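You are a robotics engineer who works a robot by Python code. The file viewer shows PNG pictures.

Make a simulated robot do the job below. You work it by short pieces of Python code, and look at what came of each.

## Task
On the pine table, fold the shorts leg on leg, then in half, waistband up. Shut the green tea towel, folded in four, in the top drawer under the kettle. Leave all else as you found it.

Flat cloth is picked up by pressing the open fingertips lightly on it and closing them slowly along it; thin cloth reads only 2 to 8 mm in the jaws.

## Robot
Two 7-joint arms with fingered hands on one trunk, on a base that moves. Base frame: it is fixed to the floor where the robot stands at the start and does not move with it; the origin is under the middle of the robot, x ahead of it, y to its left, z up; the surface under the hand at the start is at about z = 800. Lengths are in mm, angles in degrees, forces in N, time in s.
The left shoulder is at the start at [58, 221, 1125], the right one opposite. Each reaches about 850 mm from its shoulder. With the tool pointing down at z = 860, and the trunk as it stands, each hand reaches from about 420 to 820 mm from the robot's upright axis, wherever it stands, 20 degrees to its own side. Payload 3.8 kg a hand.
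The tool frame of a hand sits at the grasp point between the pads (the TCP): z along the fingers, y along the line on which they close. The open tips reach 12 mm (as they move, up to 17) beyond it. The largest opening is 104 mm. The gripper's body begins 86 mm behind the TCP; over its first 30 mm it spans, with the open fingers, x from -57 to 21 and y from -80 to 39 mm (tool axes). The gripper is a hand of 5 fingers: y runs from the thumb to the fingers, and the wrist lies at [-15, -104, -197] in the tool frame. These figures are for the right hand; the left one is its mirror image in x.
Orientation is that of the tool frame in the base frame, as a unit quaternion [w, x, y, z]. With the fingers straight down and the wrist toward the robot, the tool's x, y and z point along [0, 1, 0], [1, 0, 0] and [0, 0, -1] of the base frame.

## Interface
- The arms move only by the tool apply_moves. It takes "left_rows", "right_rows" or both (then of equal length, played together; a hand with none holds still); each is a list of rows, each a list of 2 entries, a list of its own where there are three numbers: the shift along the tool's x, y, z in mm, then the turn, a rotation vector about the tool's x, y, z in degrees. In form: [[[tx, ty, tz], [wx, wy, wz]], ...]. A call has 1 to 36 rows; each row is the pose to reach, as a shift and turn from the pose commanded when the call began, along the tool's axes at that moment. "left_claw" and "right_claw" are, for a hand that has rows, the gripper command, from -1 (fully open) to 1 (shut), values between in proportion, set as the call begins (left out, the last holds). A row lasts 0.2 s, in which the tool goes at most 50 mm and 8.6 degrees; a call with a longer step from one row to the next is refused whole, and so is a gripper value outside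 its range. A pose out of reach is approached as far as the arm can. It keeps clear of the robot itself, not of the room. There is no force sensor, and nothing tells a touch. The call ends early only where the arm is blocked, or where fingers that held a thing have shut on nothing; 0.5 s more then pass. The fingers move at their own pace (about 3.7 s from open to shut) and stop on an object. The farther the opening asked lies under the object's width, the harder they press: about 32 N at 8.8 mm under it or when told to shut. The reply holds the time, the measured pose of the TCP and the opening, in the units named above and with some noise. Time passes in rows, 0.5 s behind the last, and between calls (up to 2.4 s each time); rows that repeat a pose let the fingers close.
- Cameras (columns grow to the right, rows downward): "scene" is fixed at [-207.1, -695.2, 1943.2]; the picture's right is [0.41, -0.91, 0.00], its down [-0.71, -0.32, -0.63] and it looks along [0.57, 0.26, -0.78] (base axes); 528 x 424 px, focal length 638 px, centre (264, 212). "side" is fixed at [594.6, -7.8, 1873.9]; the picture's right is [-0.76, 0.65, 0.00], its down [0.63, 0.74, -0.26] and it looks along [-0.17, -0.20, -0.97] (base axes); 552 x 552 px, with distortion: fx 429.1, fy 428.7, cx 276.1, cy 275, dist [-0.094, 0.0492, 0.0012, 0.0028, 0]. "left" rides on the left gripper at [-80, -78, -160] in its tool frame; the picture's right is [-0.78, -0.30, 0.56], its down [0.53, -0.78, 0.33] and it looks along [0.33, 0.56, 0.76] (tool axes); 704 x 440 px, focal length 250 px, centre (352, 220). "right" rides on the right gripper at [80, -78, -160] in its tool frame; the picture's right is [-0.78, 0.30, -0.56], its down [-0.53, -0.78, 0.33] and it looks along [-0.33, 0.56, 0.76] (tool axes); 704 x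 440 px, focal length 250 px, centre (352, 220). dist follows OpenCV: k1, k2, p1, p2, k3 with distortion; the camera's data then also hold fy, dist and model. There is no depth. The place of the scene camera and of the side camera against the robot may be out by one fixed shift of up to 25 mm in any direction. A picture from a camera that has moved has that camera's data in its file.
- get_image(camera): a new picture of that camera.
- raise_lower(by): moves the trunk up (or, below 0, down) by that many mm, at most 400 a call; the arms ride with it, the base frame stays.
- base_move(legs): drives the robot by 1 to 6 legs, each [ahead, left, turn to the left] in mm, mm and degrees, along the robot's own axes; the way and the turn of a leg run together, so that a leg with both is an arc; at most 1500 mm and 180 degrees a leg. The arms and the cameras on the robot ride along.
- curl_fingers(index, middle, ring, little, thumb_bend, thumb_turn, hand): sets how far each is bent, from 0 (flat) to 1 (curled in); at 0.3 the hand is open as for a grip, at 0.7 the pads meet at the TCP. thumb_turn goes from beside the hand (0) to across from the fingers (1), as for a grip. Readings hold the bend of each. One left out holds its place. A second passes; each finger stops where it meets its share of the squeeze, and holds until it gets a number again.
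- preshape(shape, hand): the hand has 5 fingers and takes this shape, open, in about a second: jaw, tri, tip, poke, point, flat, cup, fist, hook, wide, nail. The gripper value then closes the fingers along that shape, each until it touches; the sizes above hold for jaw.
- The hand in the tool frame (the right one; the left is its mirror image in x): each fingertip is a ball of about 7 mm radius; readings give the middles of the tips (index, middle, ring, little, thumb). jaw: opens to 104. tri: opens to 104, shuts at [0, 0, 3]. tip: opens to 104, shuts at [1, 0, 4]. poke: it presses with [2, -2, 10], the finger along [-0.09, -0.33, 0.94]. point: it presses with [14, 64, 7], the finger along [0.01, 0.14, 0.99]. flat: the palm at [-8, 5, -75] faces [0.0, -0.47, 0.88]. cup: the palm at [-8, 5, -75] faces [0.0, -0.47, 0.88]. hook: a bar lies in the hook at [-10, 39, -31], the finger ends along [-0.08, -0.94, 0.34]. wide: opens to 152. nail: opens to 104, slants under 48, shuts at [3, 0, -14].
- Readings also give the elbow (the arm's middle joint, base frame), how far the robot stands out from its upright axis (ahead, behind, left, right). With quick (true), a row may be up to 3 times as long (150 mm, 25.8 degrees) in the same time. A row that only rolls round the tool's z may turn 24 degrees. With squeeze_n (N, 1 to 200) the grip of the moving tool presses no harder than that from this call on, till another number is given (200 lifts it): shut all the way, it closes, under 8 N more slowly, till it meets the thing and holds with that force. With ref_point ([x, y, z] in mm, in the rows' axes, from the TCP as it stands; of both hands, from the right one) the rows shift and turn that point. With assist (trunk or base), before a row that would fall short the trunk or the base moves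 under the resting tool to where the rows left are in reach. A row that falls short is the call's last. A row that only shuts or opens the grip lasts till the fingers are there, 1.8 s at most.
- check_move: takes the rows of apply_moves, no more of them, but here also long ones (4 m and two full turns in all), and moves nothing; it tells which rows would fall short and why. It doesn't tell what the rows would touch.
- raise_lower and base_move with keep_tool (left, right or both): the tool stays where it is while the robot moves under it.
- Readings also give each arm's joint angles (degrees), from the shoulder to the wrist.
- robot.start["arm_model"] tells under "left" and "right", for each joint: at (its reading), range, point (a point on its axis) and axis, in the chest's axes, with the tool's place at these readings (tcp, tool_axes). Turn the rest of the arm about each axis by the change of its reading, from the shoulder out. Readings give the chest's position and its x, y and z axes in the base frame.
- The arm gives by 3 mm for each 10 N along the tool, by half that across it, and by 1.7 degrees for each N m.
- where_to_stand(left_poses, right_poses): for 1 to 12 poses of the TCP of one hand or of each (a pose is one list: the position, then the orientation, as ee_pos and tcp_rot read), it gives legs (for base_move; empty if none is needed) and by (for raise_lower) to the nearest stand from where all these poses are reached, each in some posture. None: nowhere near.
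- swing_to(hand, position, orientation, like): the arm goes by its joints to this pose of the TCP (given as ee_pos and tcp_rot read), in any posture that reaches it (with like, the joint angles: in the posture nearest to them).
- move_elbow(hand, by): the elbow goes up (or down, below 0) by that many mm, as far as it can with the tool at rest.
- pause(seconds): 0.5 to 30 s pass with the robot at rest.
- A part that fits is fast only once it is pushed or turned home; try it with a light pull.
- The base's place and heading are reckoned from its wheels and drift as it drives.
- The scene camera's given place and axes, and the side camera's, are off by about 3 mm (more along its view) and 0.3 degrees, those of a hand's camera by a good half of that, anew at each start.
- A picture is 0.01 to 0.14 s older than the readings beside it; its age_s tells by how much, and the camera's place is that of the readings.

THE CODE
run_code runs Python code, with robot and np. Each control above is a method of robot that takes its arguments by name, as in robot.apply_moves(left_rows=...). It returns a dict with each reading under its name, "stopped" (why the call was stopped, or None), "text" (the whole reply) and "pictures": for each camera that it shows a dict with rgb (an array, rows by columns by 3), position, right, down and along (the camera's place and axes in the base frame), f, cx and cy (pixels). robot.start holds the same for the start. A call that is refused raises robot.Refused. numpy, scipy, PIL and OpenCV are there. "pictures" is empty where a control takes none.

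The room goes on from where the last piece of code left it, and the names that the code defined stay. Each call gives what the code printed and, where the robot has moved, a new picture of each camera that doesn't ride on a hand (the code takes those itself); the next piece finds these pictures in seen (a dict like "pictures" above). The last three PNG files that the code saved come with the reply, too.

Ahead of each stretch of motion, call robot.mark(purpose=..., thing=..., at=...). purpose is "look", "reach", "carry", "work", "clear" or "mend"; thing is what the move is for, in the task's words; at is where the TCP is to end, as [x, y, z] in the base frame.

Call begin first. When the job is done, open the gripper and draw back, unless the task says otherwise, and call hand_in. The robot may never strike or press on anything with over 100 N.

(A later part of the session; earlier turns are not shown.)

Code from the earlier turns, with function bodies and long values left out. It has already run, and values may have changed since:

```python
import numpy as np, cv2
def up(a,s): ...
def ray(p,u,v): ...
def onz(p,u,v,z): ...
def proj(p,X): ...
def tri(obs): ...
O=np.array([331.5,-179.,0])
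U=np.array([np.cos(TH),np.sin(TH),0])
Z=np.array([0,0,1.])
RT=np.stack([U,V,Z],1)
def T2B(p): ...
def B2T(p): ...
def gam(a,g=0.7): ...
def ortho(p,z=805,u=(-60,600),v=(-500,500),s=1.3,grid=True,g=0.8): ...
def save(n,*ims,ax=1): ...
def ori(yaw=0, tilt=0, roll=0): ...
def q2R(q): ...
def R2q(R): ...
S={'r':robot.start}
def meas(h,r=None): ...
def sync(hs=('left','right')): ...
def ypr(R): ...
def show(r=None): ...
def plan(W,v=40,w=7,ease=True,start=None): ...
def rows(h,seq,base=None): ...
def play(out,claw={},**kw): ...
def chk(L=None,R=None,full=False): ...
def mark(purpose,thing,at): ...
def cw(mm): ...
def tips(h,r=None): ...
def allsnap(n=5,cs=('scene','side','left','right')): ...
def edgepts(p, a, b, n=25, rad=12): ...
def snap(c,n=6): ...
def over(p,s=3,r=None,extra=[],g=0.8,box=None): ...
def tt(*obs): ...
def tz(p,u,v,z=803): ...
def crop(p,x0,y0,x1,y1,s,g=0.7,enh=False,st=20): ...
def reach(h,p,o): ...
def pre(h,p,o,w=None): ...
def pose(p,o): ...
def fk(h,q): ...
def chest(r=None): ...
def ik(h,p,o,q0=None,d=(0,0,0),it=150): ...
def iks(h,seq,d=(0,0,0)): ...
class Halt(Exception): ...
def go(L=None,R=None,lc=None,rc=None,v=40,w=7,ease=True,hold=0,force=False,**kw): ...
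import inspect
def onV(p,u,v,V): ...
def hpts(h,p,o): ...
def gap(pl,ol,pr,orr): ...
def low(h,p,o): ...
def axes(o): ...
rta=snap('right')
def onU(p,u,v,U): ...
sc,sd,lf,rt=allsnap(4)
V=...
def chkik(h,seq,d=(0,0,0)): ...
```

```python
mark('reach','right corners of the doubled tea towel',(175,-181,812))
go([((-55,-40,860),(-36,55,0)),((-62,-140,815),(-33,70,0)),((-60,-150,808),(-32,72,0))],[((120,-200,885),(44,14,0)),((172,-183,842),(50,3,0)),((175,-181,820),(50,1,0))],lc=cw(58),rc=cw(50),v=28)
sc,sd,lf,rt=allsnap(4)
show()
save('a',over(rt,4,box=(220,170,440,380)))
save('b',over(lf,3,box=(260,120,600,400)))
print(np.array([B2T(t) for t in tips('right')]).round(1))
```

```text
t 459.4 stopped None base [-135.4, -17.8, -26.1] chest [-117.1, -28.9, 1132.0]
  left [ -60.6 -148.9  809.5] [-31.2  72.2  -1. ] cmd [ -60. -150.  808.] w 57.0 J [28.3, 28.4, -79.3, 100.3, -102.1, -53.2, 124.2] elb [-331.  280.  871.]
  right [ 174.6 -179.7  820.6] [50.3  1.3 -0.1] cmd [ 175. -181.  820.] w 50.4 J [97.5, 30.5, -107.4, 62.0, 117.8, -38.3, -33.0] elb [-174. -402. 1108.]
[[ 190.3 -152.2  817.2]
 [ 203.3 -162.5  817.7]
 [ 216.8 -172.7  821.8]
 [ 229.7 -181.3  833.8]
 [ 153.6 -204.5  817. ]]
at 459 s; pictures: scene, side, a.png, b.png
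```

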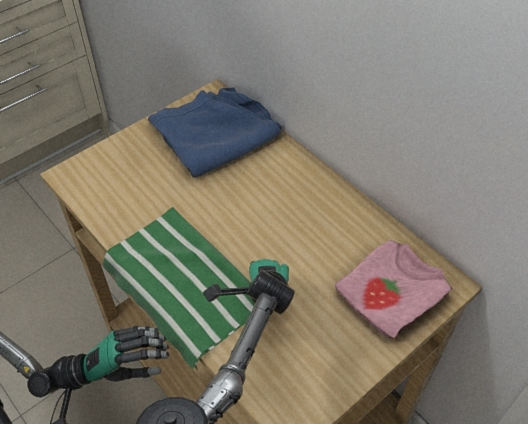

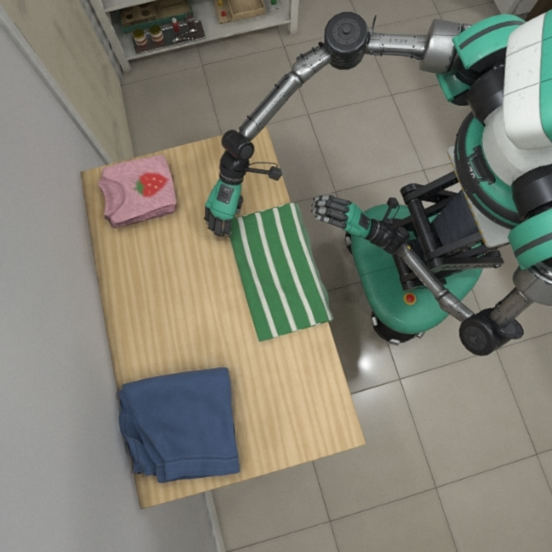

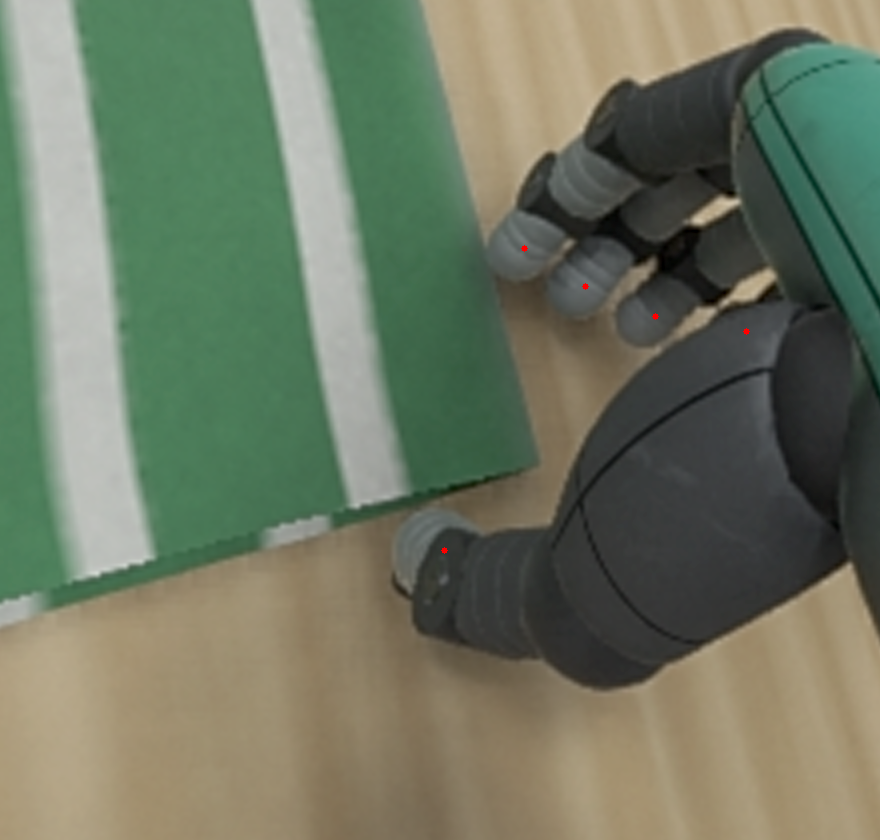

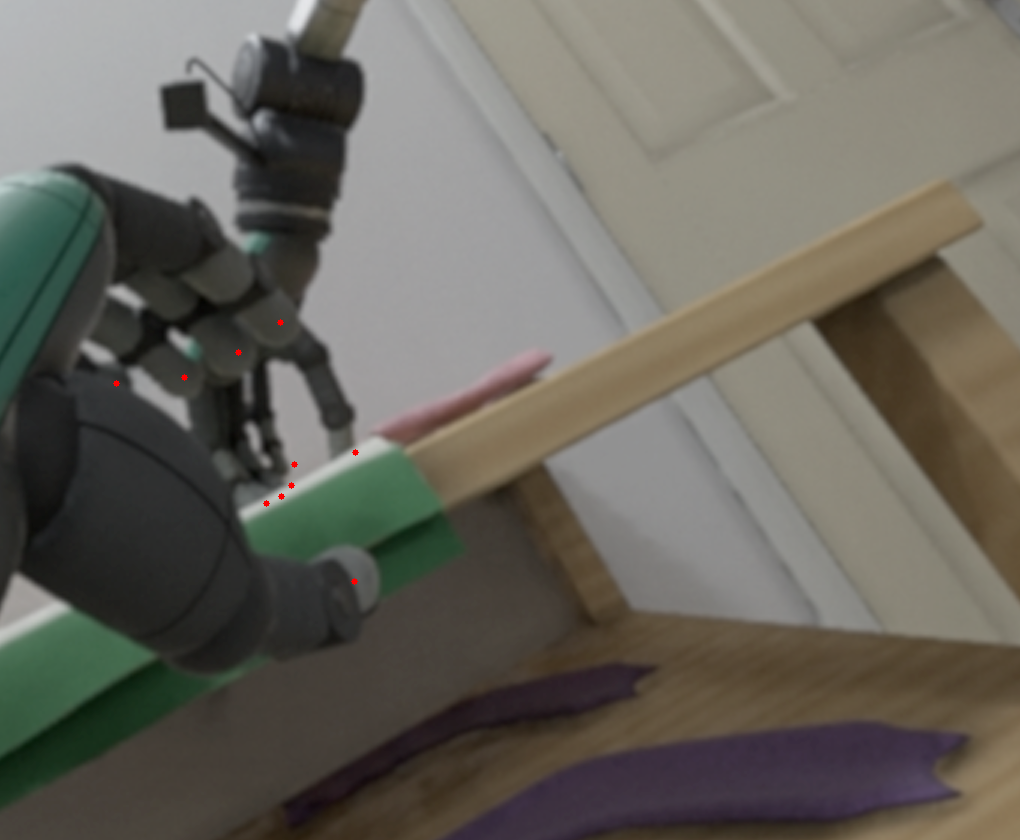

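```python
print(tz(rt,354,286,805),tz(rt,341,235,805))
go(None,[((173,-181,811),(50,1,0))],v=8)
show()
go(None,[((173,-181,810),(50,1,0))],rc=1,v=0.2,ease=False,hold=2)
rta=snap('right',3); show(); print(S['r']['right_fingertips'])
mark('work','fold the green tea towel in four',(178,110,840))
go(None,[((196,-181,822),(50,4,0))],v=10)
sc,sd,lf,rt=allsnap(4)
save('a',crop(rta,220,170,440,380,3,0.7),crop(rt,220,170,440,380,3,0.7))
save('b',over(lf,3,box=(260,160,520,400)))
save('c',ortho(sd,803,u=(-80,300),v=(-260,200),s=2,g=0.7))
```

```text
[ 187.2 -195.8  805. ] [ 188.6 -151.1  805. ]
t 460.4 stopped None base [-135.3, -17.8, -26.1] chest [-117.2, -28.8, 1132.0]
  left [ -60.4 -149.   809.3] [-31.4  72.   -0.8] cmd [ -60. -150.  808.] w 57.0 J [28.3, 28.3, -79.2, 100.3, -102.0, -53.1, 124.2] elb [-331.  280.  871.]
  right [ 173.2 -180.3  812.1] [50.3  1.4 -0.2] cmd [ 173. -181.  811.] w 50.6 J [96.5, 30.4, -107.2, 61.8, 117.5, -37.6, -33.3] elb [-173. -402. 1103.]
t 464.4 stopped None base [-135.3, -17.8, -26.1] chest [-117.5, -28.8, 1132.0]
  left [ -60.8 -149.   809.2] [-31.4  72.   -0.8] cmd [ -60. -150.  808.] w 57.0 J [28.3, 28.3, -79.3, 100.3, -102.0, -53.1, 124.2] elb [-332.  280.  871.]
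  right [ 173.6 -180.4  813.1] [50.1  1.5 -0.3] cmd [ 173. -181.  810.] w 0.0 J [96.6, 30.5, -107.2, 62.0, 117.4, -37.5, -33.2] elb [-173. -402. 1104.]
[[6.3, 2.4, 4.1], [-11.7, 2.5, 5.0], [-28.4, 0.0, 0.3], [-42.2, 2.0, -11.7], [0.5, -10.2, 3.7]]
at 466 s; pictures: scene, side, a.png, b.png, c.png
```

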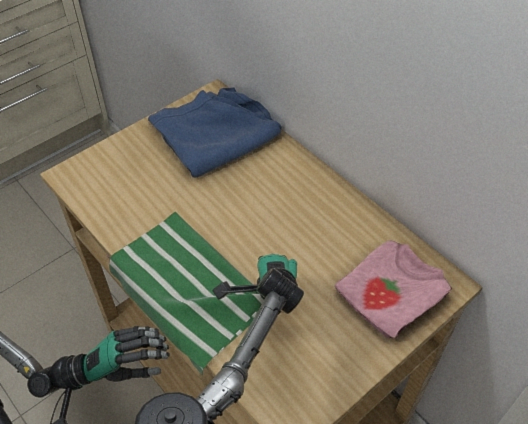

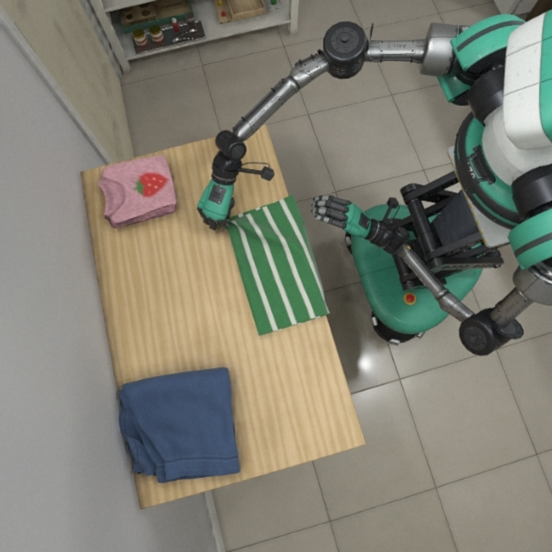

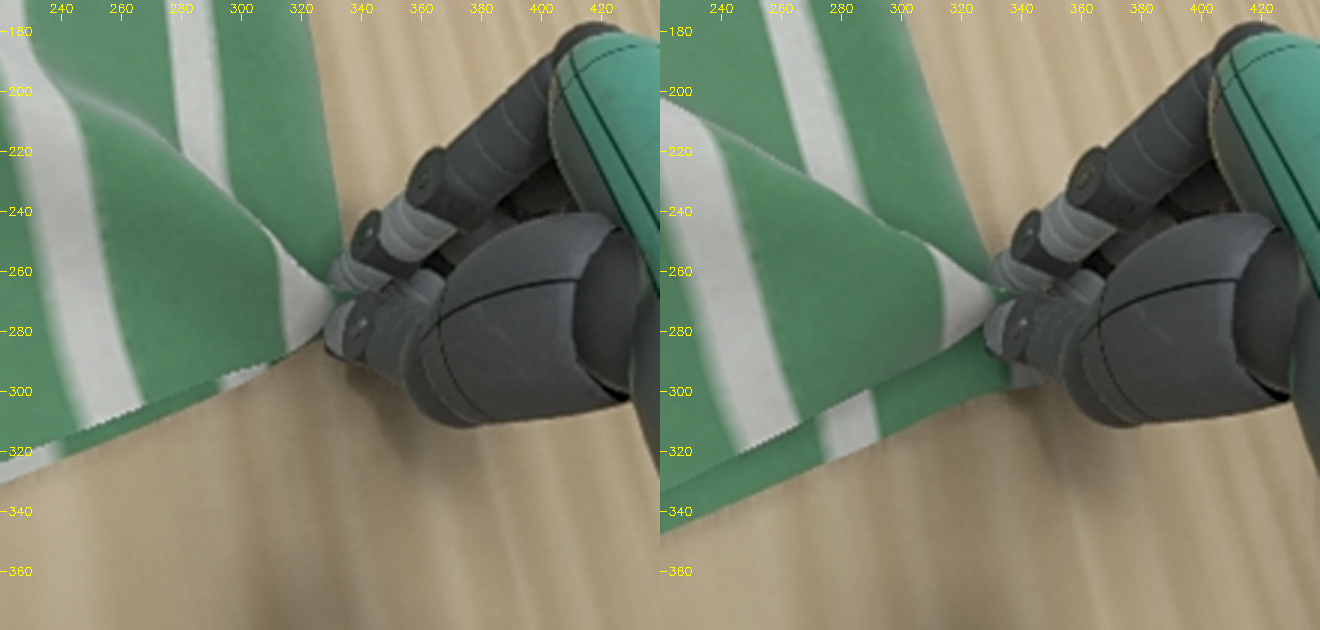

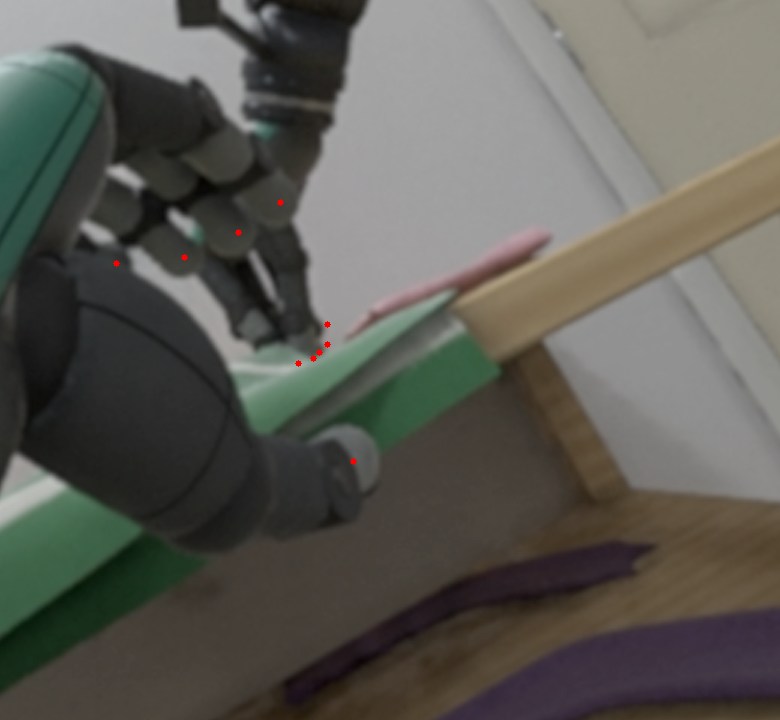

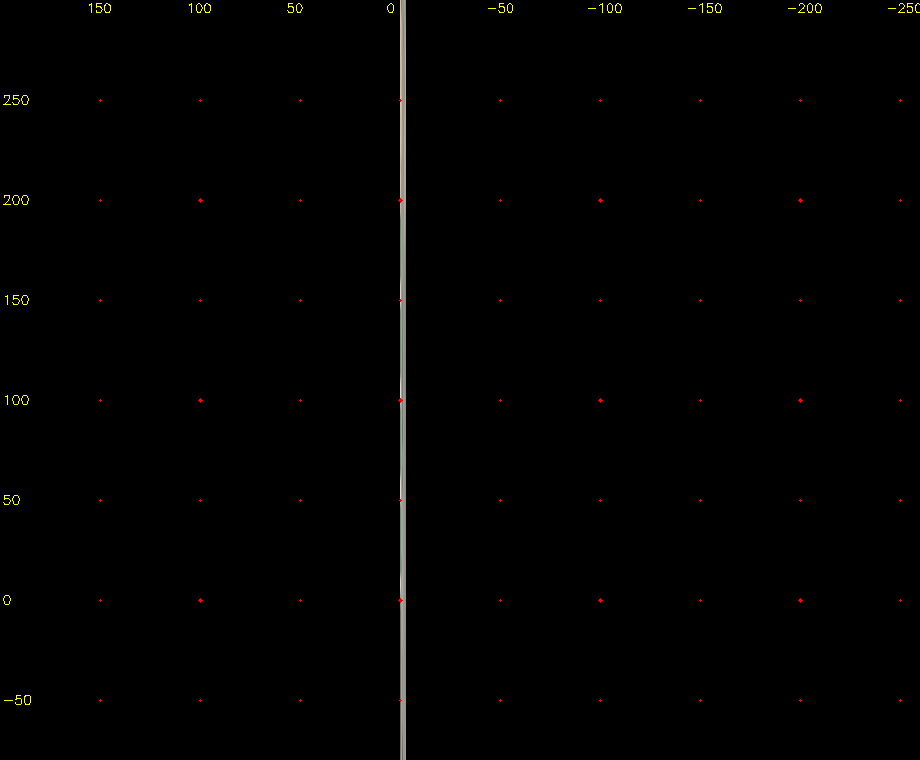

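```python
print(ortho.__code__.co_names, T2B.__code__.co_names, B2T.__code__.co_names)
print(type(V),V, 'U' in globals() and U, RT)
```

```text
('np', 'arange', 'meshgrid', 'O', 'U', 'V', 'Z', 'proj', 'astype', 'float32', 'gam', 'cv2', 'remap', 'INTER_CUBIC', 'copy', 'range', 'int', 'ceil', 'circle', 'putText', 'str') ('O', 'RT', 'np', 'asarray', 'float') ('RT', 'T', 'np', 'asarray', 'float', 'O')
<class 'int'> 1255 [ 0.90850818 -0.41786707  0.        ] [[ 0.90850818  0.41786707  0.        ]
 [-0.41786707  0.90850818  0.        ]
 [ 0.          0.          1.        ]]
at 466 s; pictures: none, as the robot has not moved
```

```python
V=RT[:,1].copy(); print(U,V,Z,O)
save('c',ortho(sd,803,u=(-60,260),v=(-260,180),s=2.4,g=0.7))
save('a',crop(rt,0,130,420,440,2.8,0.7))
save('b',crop(sc,150,270,290,385,7,0.7,False,10))
```

```text
[ 0.90850818 -0.41786707  0.        ] [0.41786707 0.90850818 0.        ] [0. 0. 1.] [ 331.5 -179.     0. ]
at 466 s; pictures: c.png, a.png, b.png
```

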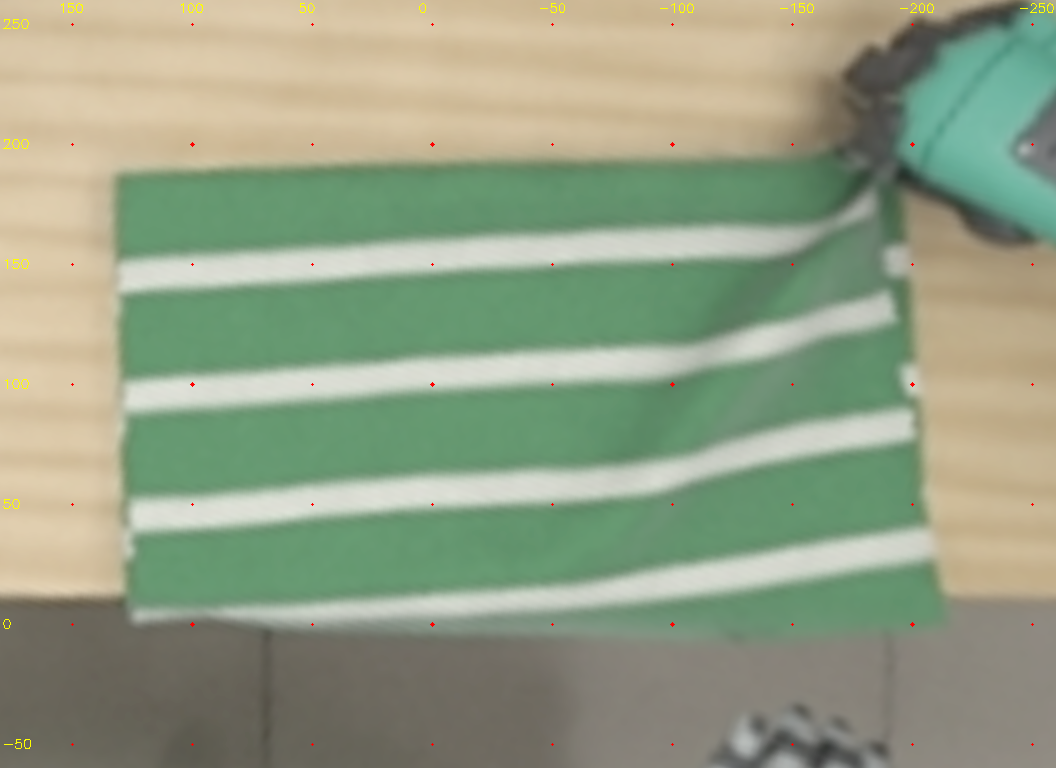

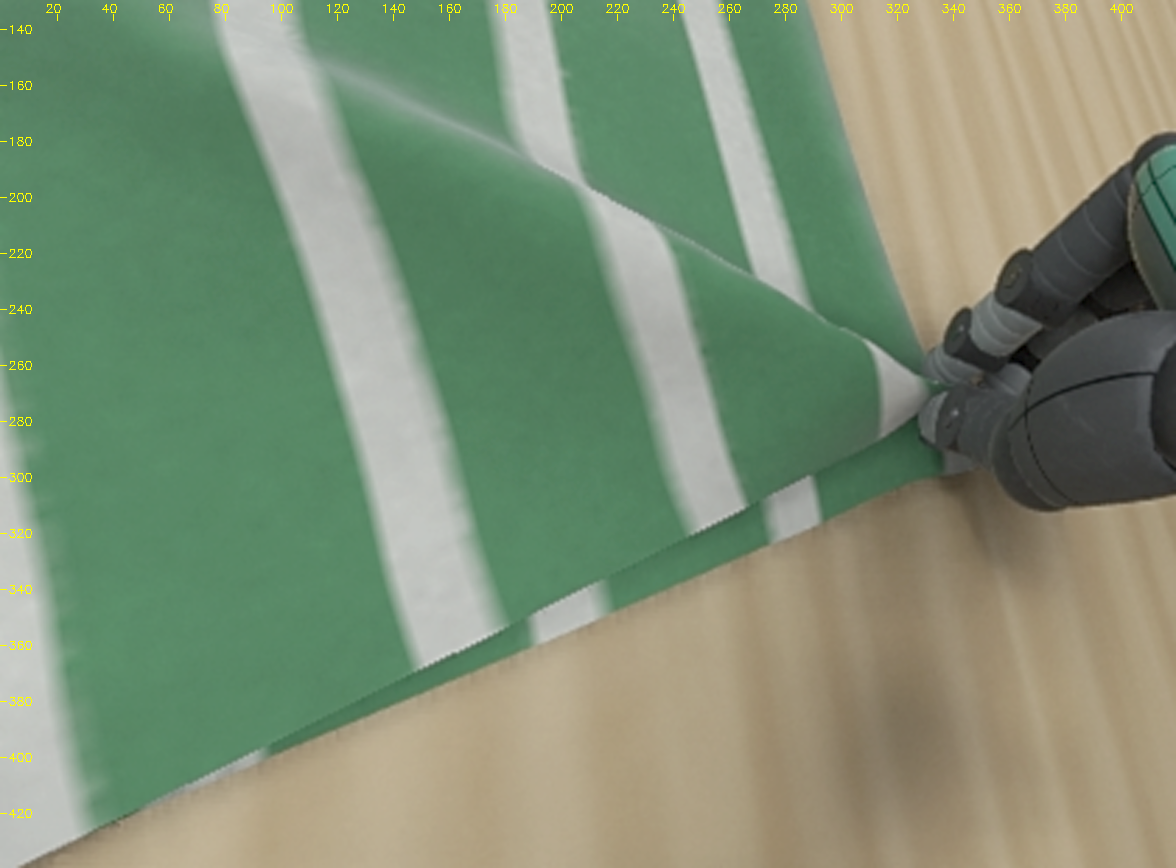

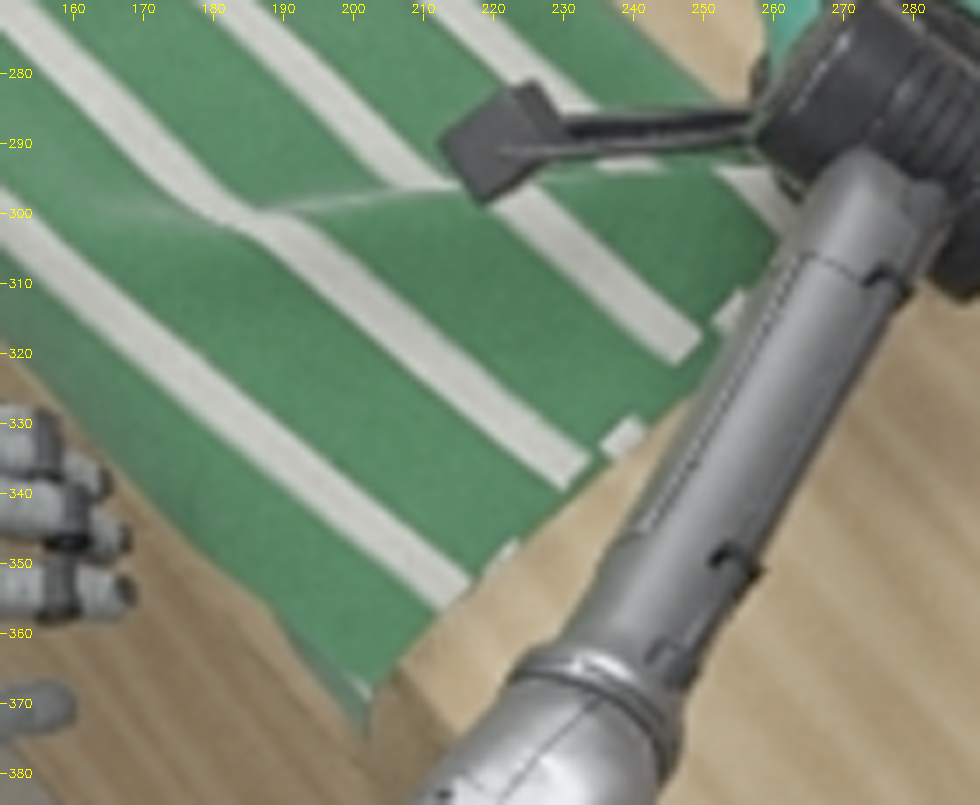

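```python
save('b',crop(lf,340,220,470,320,8,0.6,False,10))
print('low',tt((lf,426.5,284),(sc,201.5,374.5)),'top',tt((lf,411.5,257),(sc,202,368.5)))
print('low on V',[onV(lf,426.5,284,v_).round(0) for v_ in (-205,-213,-220)],'top',[onV(lf,411.5,257,v_).round(0) for v_ in (-205,-213,-220)])
print('lip',[onU(lf,*uv,8).round(0) for uv in [(470,233),(476,259),(430,256),(430,280)]])
print(np.array([B2T(t) for t in tips('left')]).round(1),B2T(np.array(lf['position'])))
```

```text
low (array([  -1.6, -208.2,  771.6]), [1.7, 1.7]) top (array([ 4.000e-01, -2.106e+02,  8.011e+02]), [0.9, 0.9])
low on V [array([ -16., -205.,  772.]), array([   7., -213.,  770.]), array([  27., -220.,  769.])] top [array([ -18., -205.,  800.]), array([   5., -213.,  801.]), array([  25., -220.,  802.])]
lip [array([   8., -287.,  795.]), array([   8., -276.,  768.]), array([   8., -233.,  793.]), array([   8., -219.,  772.])]
[[ -52.2 -161.4  841.6]
 [ -42.  -148.1  841.6]
 [ -36.2 -131.2  843.3]
 [ -37.3 -112.8  850.1]
 [ -68.3 -145.   773.1]] [-252.44742407 -122.16672247  784.7       ]
at 466 s; pictures: b.png
```

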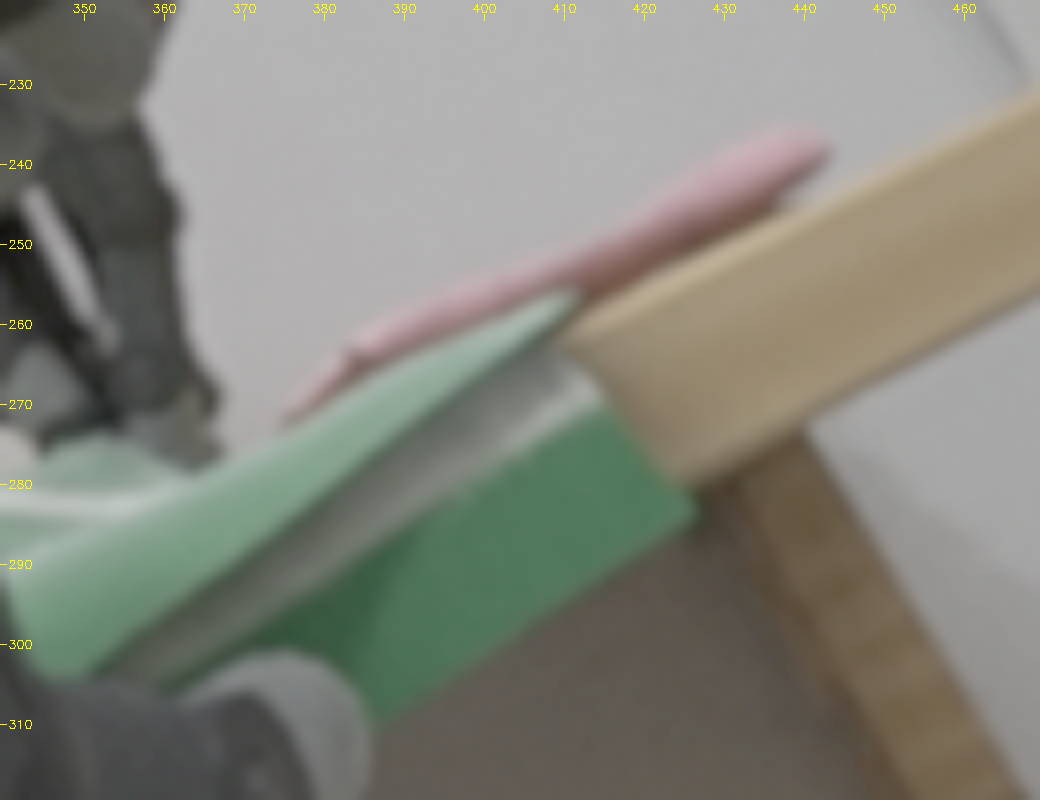

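```python
mark('reach','near corner of the doubled tea towel',(6,-192,821))
o=(-32,72,0)
go([((-22,-184,792),o),((12,-195,791),o)],None,v=18)
lfa=snap('left',2); show()
go([((6,-195,802),o),((2,-195,815),o),((-1,-195,835),o)],None,v=10)
sc,sd,lf,rt=allsnap(3)
show()
save('a',over(lfa,4,box=(290,190,470,360)),over(lf,4,box=(290,190,470,360)))
save('b',crop(sc,150,300,260,400,8,0.7,False,10))
```

```text
t 467.9 stopped None base [-135.3, -17.8, -26.1] chest [-117.1, -29.1, 1132.0]
  left [  11.4 -194.5  792.1] [-31.4  72.   -0.8] cmd [  12. -195.  791.] w 57.0 J [35.8, 15.6, -78.2, 81.0, -102.4, -50.5, 132.0] elb [-292.  217.  870.]
  right [ 196.2 -180.3  822.3] [50.1  3.9 -0.2] cmd [ 196. -181.  822.] w 0.0 J [94.2, 27.8, -102.6, 54.7, 120.1, -39.5, -39.1] elb [-168. -390. 1094.]
t 469.5 stopped None base [-135.4, -17.8, -26.1] chest [-117.1, -29.0, 1132.0]
  left [  -1.7 -194.2  836.1] [-31.5  71.9  -0.7] cmd [  -1. -195.  835.] w 57.0 J [33.9, 18.9, -74.9, 92.7, -97.0, -46.6, 122.0] elb [-300.  234.  869.]
  right [ 196.1 -180.3  822.3] [50.1  3.9 -0.2] cmd [ 196. -181.  822.] w 0.0 J [94.2, 27.8, -102.5, 54.6, 120.1, -39.5, -39.1] elb [-168. -390. 1094.]
at 470 s; pictures: scene, side, a.png, b.png
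```

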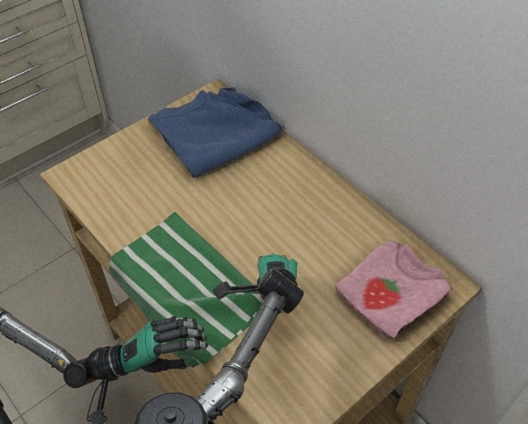

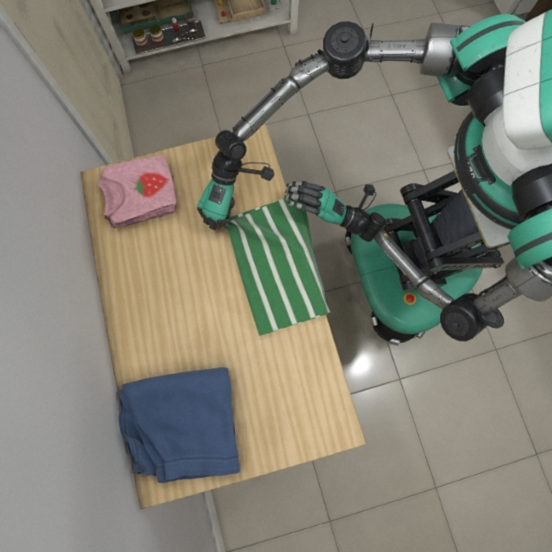

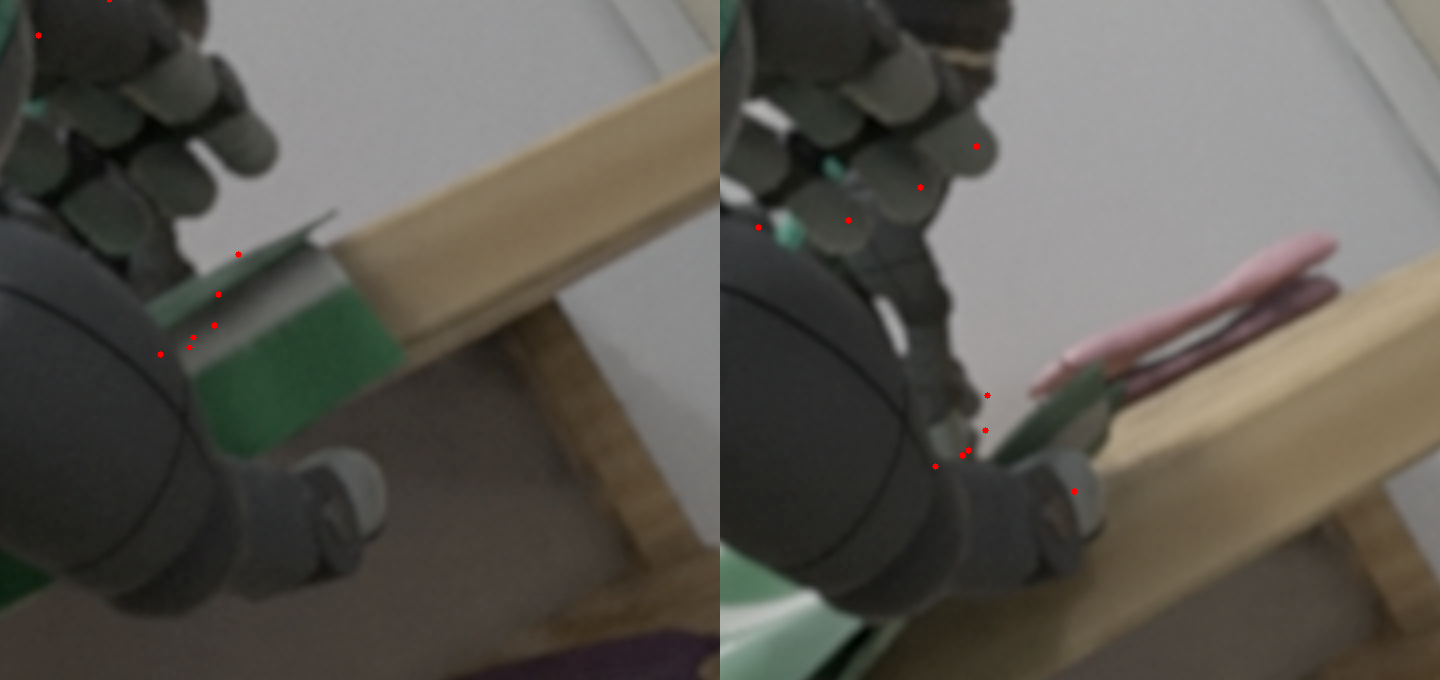

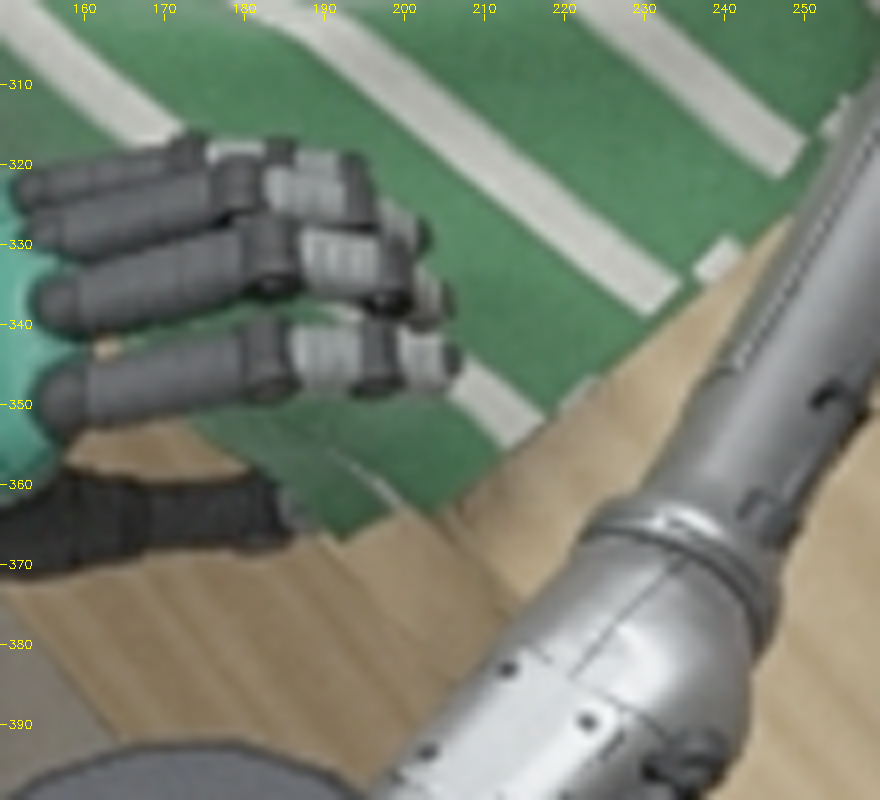

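```python
go([((2,-195,840),o)],None,v=10,ease=False)
go([((10,-193,824),o)],None,lc=1,v=2.0,ease=False,hold=1)
lfa=snap('left',2); show(); print(S['r']['left_fingertips'])
mark('work','fold the green tea towel in four',(178,100,840))
go([((6,-150,875),(-22,60,-15)),((2,-95,915),(-5,45,-35))],[((188,-140,872),(52,4,0)),((182,-88,912),(54,4,0))],v=22)
sc,sd,lf,rt=allsnap(3)
show()
save('a',over(lfa,4,box=(290,190,470,360)),over(lf,4,box=(290,190,470,360)))
save('b',crop(sc,80,180,300,400,4,0.7,False,20))
save('c',rt['rgb'],lf['rgb'],ax=0)
```

```text
t 473.3 stopped None base [-135.4, -17.8, -26.1] chest [-117.1, -29.0, 1132.0]
  left [   9.7 -192.5  825.2] [-31.4  72.   -0.8] cmd [  10. -193.  824.] w 0.0 J [35.1, 18.1, -75.4, 88.9, -98.5, -47.0, 125.6] elb [-295.  230.  871.]
  right [ 196.2 -180.2  822.3] [50.1  3.9 -0.2] cmd [ 196. -181.  822.] w 0.0 J [94.2, 27.8, -102.6, 54.6, 120.1, -39.5, -39.1] elb [-168. -390. 1094.]
[[-6.1, 3.4, 4.5], [11.2, 3.3, 5.7], [28.2, 0.9, 0.9], [42.6, 2.0, -11.8], [0.0, -11.7, 3.2]]
t 476.0 stopped None base [-135.4, -17.8, -26.1] chest [-117.2, -29.1, 1132.5]
  left [  1.4 -94.1 916.2] [ -5.1  45.  -35.1] cmd [  2. -95. 915.] w 0.0 J [36.9, 43.1, -61.3, 126.2, -32.2, -38.1, 99.1] elb [-303.  347.  928.]
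  right [181.5 -87.6 912.2] [53.8  4.  -0.2] cmd [182. -88. 912.] w 0.0 J [104.8, 21.7, -104.6, 60.6, 117.1, -43.0, -25.7] elb [-156. -360. 1145.]
at 476 s; pictures: scene, side, a.png, b.png, c.png
```

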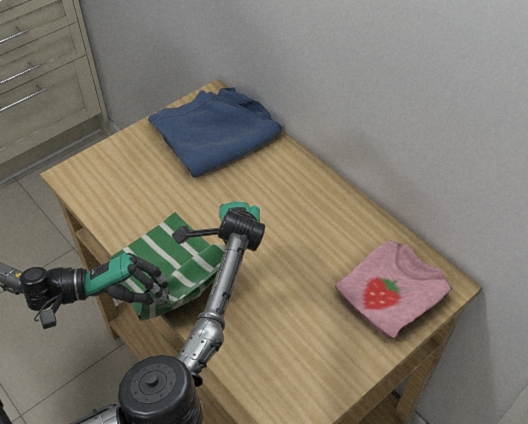

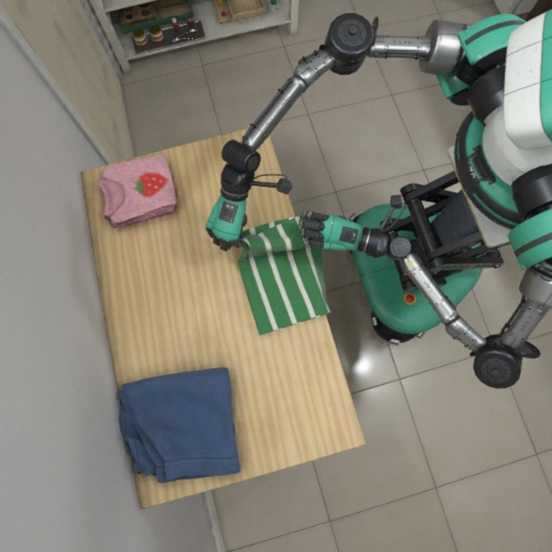

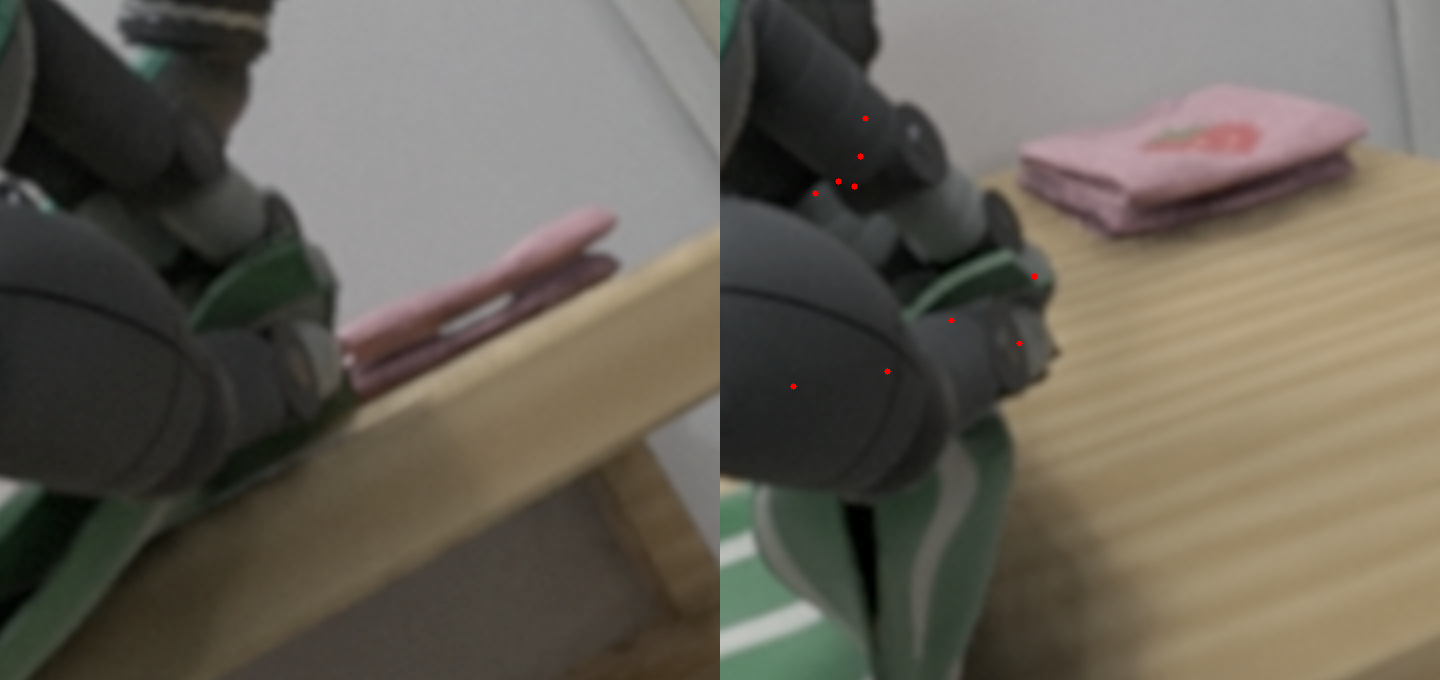

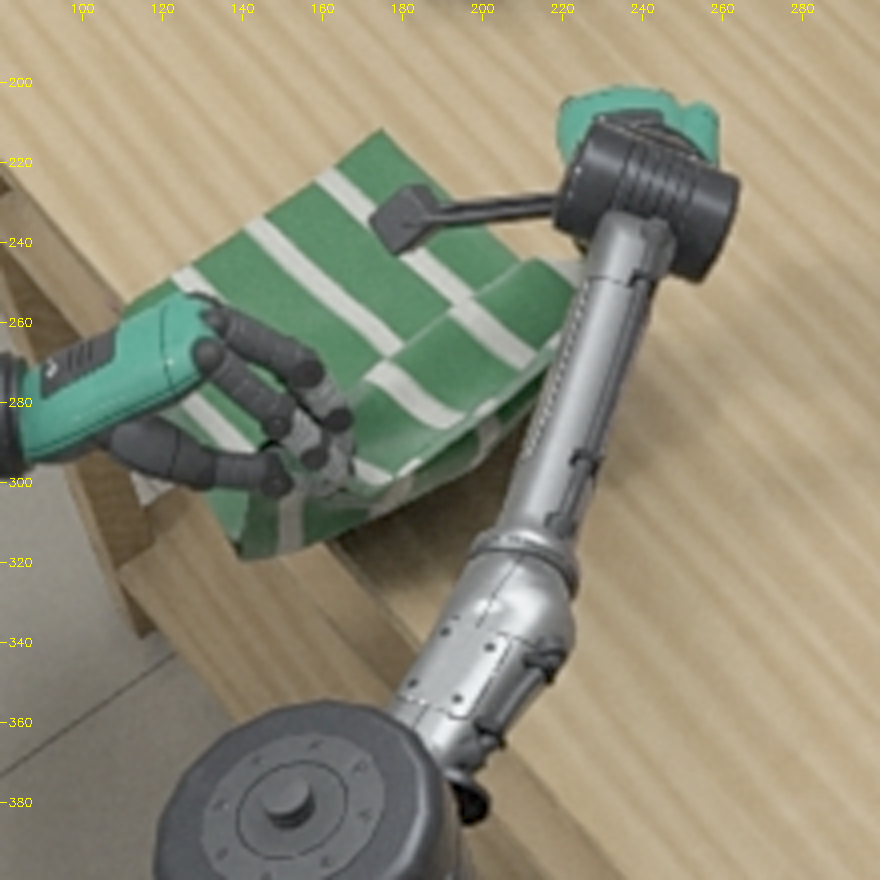

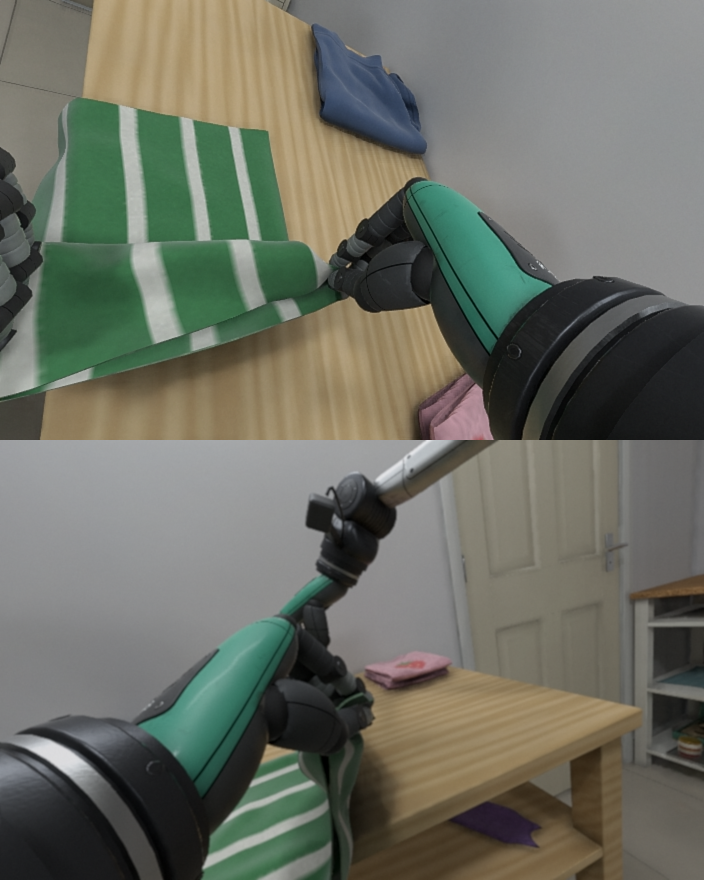

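```python
go([((0,-82,912),(12,28,-58))],[((180,-78,910),(55,3,0))],v=22)
r=robot.base_move(legs=[[-3,95,0]]); S['r']=r; sync(); show()
go([((-2,60,875),(32,10,-80))],[((178,60,872),(57,3,0))],v=20)
sc,sd,lf,rt=allsnap(3)
show()
save('a',ortho(sd,805,u=(-80,280),v=(-160,220),s=2.4,g=0.7))
save('b',crop(sc,60,160,280,360,4,0.7,False,20))
save('c',rt['rgb'],lf['rgb'],ax=0)
```

```text
t 479.6 stopped None base [-94.0, 68.1, -26.0] chest [-77.7, 61.5, 1133.1]
  left [ -1.6  18.2 912.9] [ 12.3  28.  -58.2] cmd [ -1.6  18.2 912.9] w 0.0 J [28.9, 42.9, -53.7, 126.7, -27.4, -36.3, 116.1] elb [-331.  447.  916.]
  right [178.3  21.8 910.4] [55.   3.1 -0.2] cmd [178.3  21.8 910.4] w 0.0 J [104.2, 19.7, -104.1, 58.9, 117.1, -44.2, -26.3] elb [-155. -253. 1144.]
t 482.2 stopped None base [-94.2, 67.6, -26.0] chest [-78.2, 59.7, 1133.0]
  left [ -1.9  58.5 874.7] [ 32.2  10.2 -79.8] cmd [ -2.  60. 875.] w 0.0 J [2.9, 30.7, -36.6, 121.9, -52.9, -28.1, 147.6] elb [-431.  400.  866.]
  right [177.7  58.7 871.6] [56.9  3.   0.1] cmd [178.  60. 872.] w 0.0 J [99.0, 12.7, -102.7, 51.8, 116.3, -43.0, -29.2] elb [-147. -218. 1118.]
at 482 s; pictures: scene, side, a.png, b.png, c.png
```

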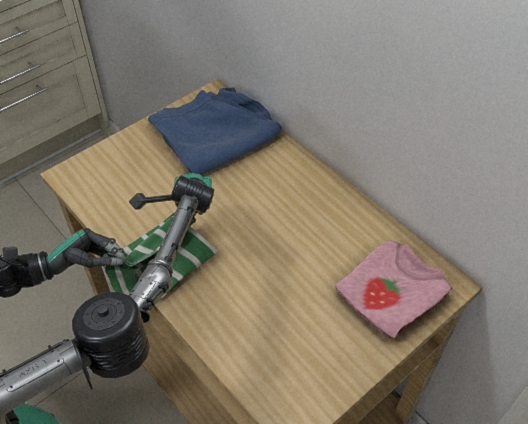

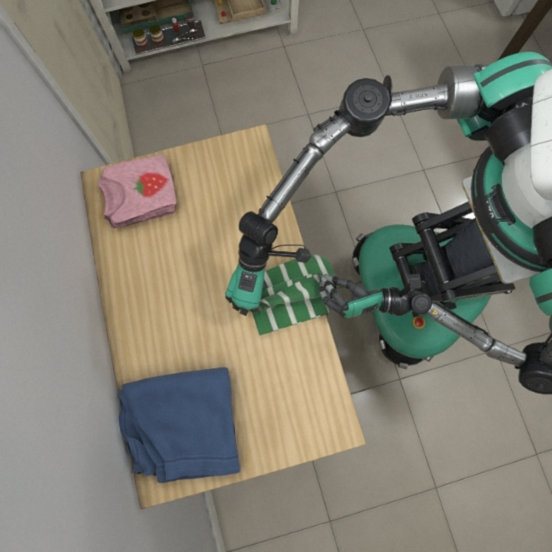

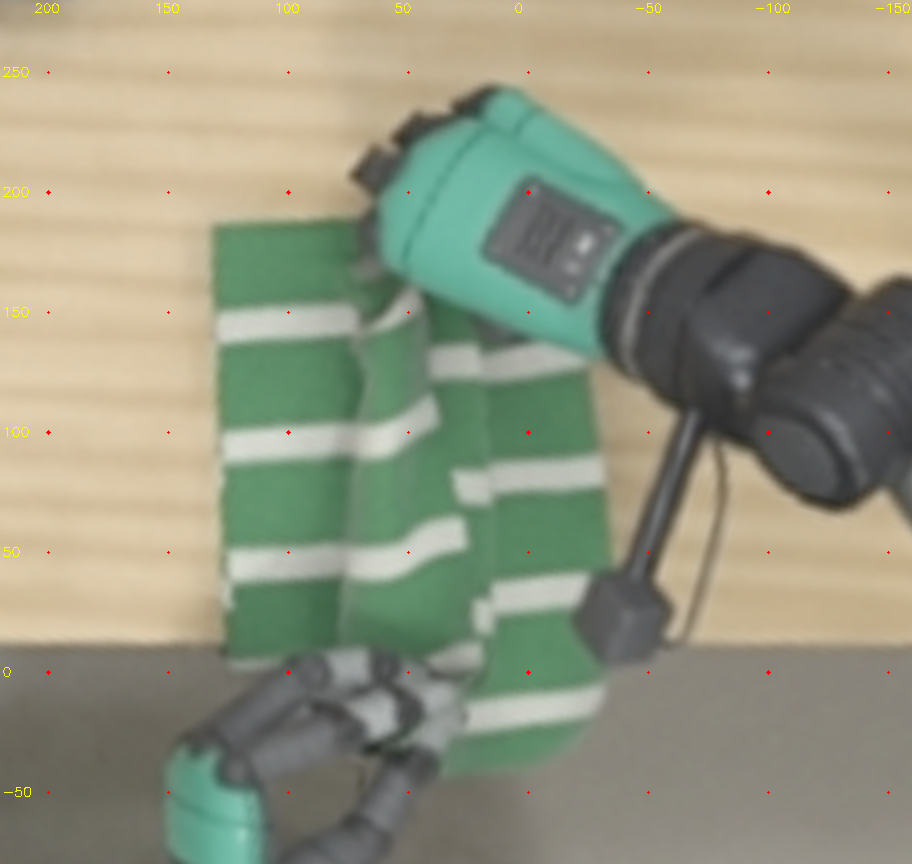

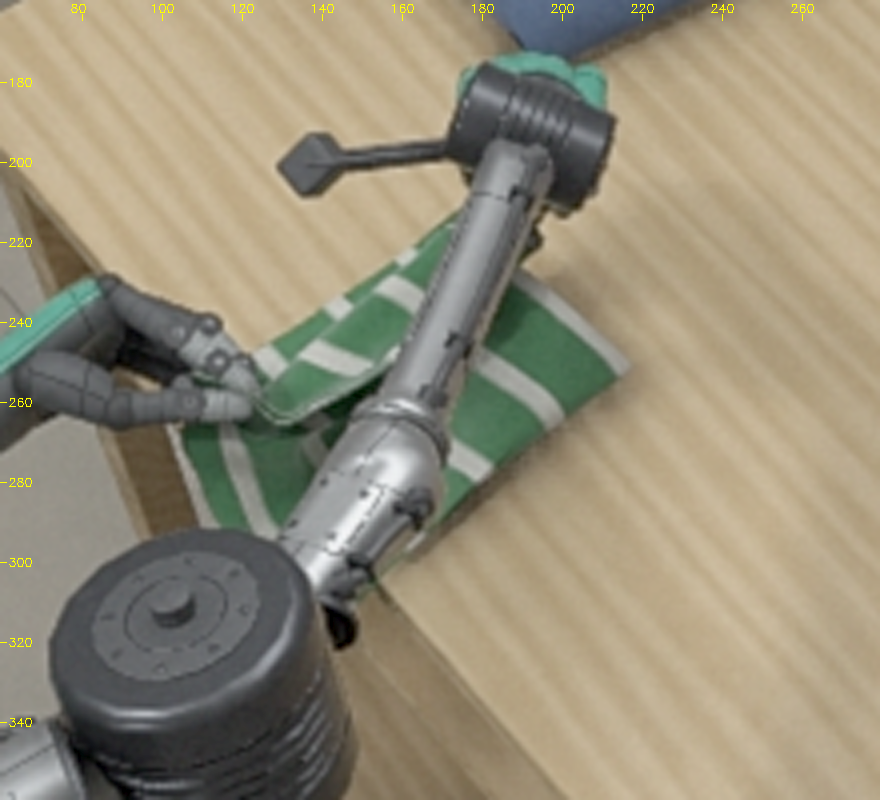

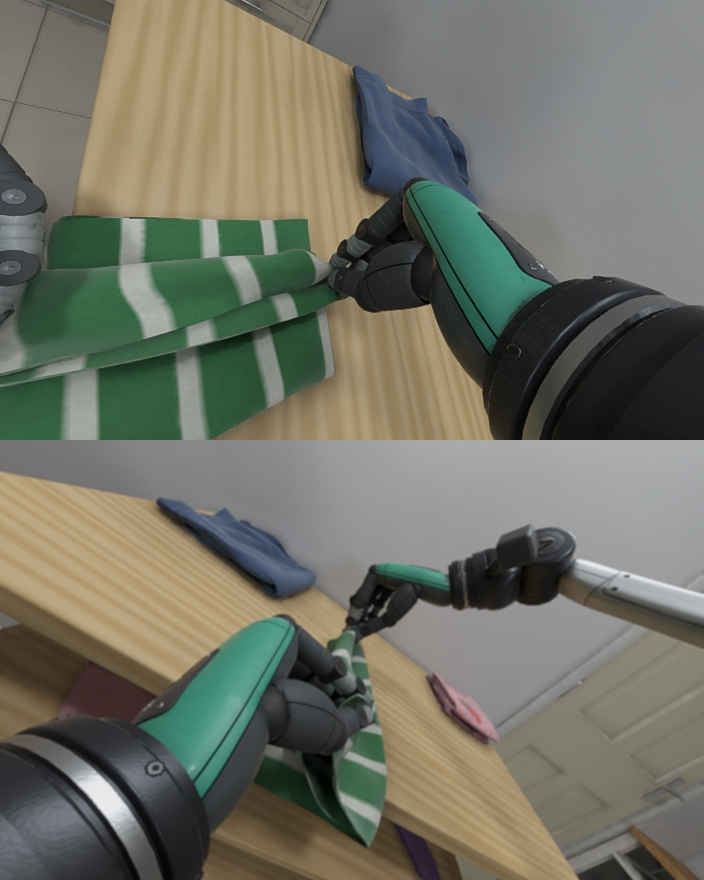

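```python
sc,sd,lf,rt=allsnap('n105')
show()
import inspect
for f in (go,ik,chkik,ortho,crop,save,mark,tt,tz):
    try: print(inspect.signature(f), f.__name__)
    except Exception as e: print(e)
save('a',ortho(sd,805,u=(-100,350),v=(-250,250),s=2.0,g=50))
save('b',lf['rgb'],rt['rgb'],ax=0)
```

```text
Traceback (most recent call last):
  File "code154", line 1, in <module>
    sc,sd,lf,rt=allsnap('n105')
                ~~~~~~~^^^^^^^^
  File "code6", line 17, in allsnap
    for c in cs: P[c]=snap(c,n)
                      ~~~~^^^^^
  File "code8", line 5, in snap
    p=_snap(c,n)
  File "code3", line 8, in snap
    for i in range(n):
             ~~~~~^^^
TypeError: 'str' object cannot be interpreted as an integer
at 482 s; pictures: none, as the robot has not moved
```

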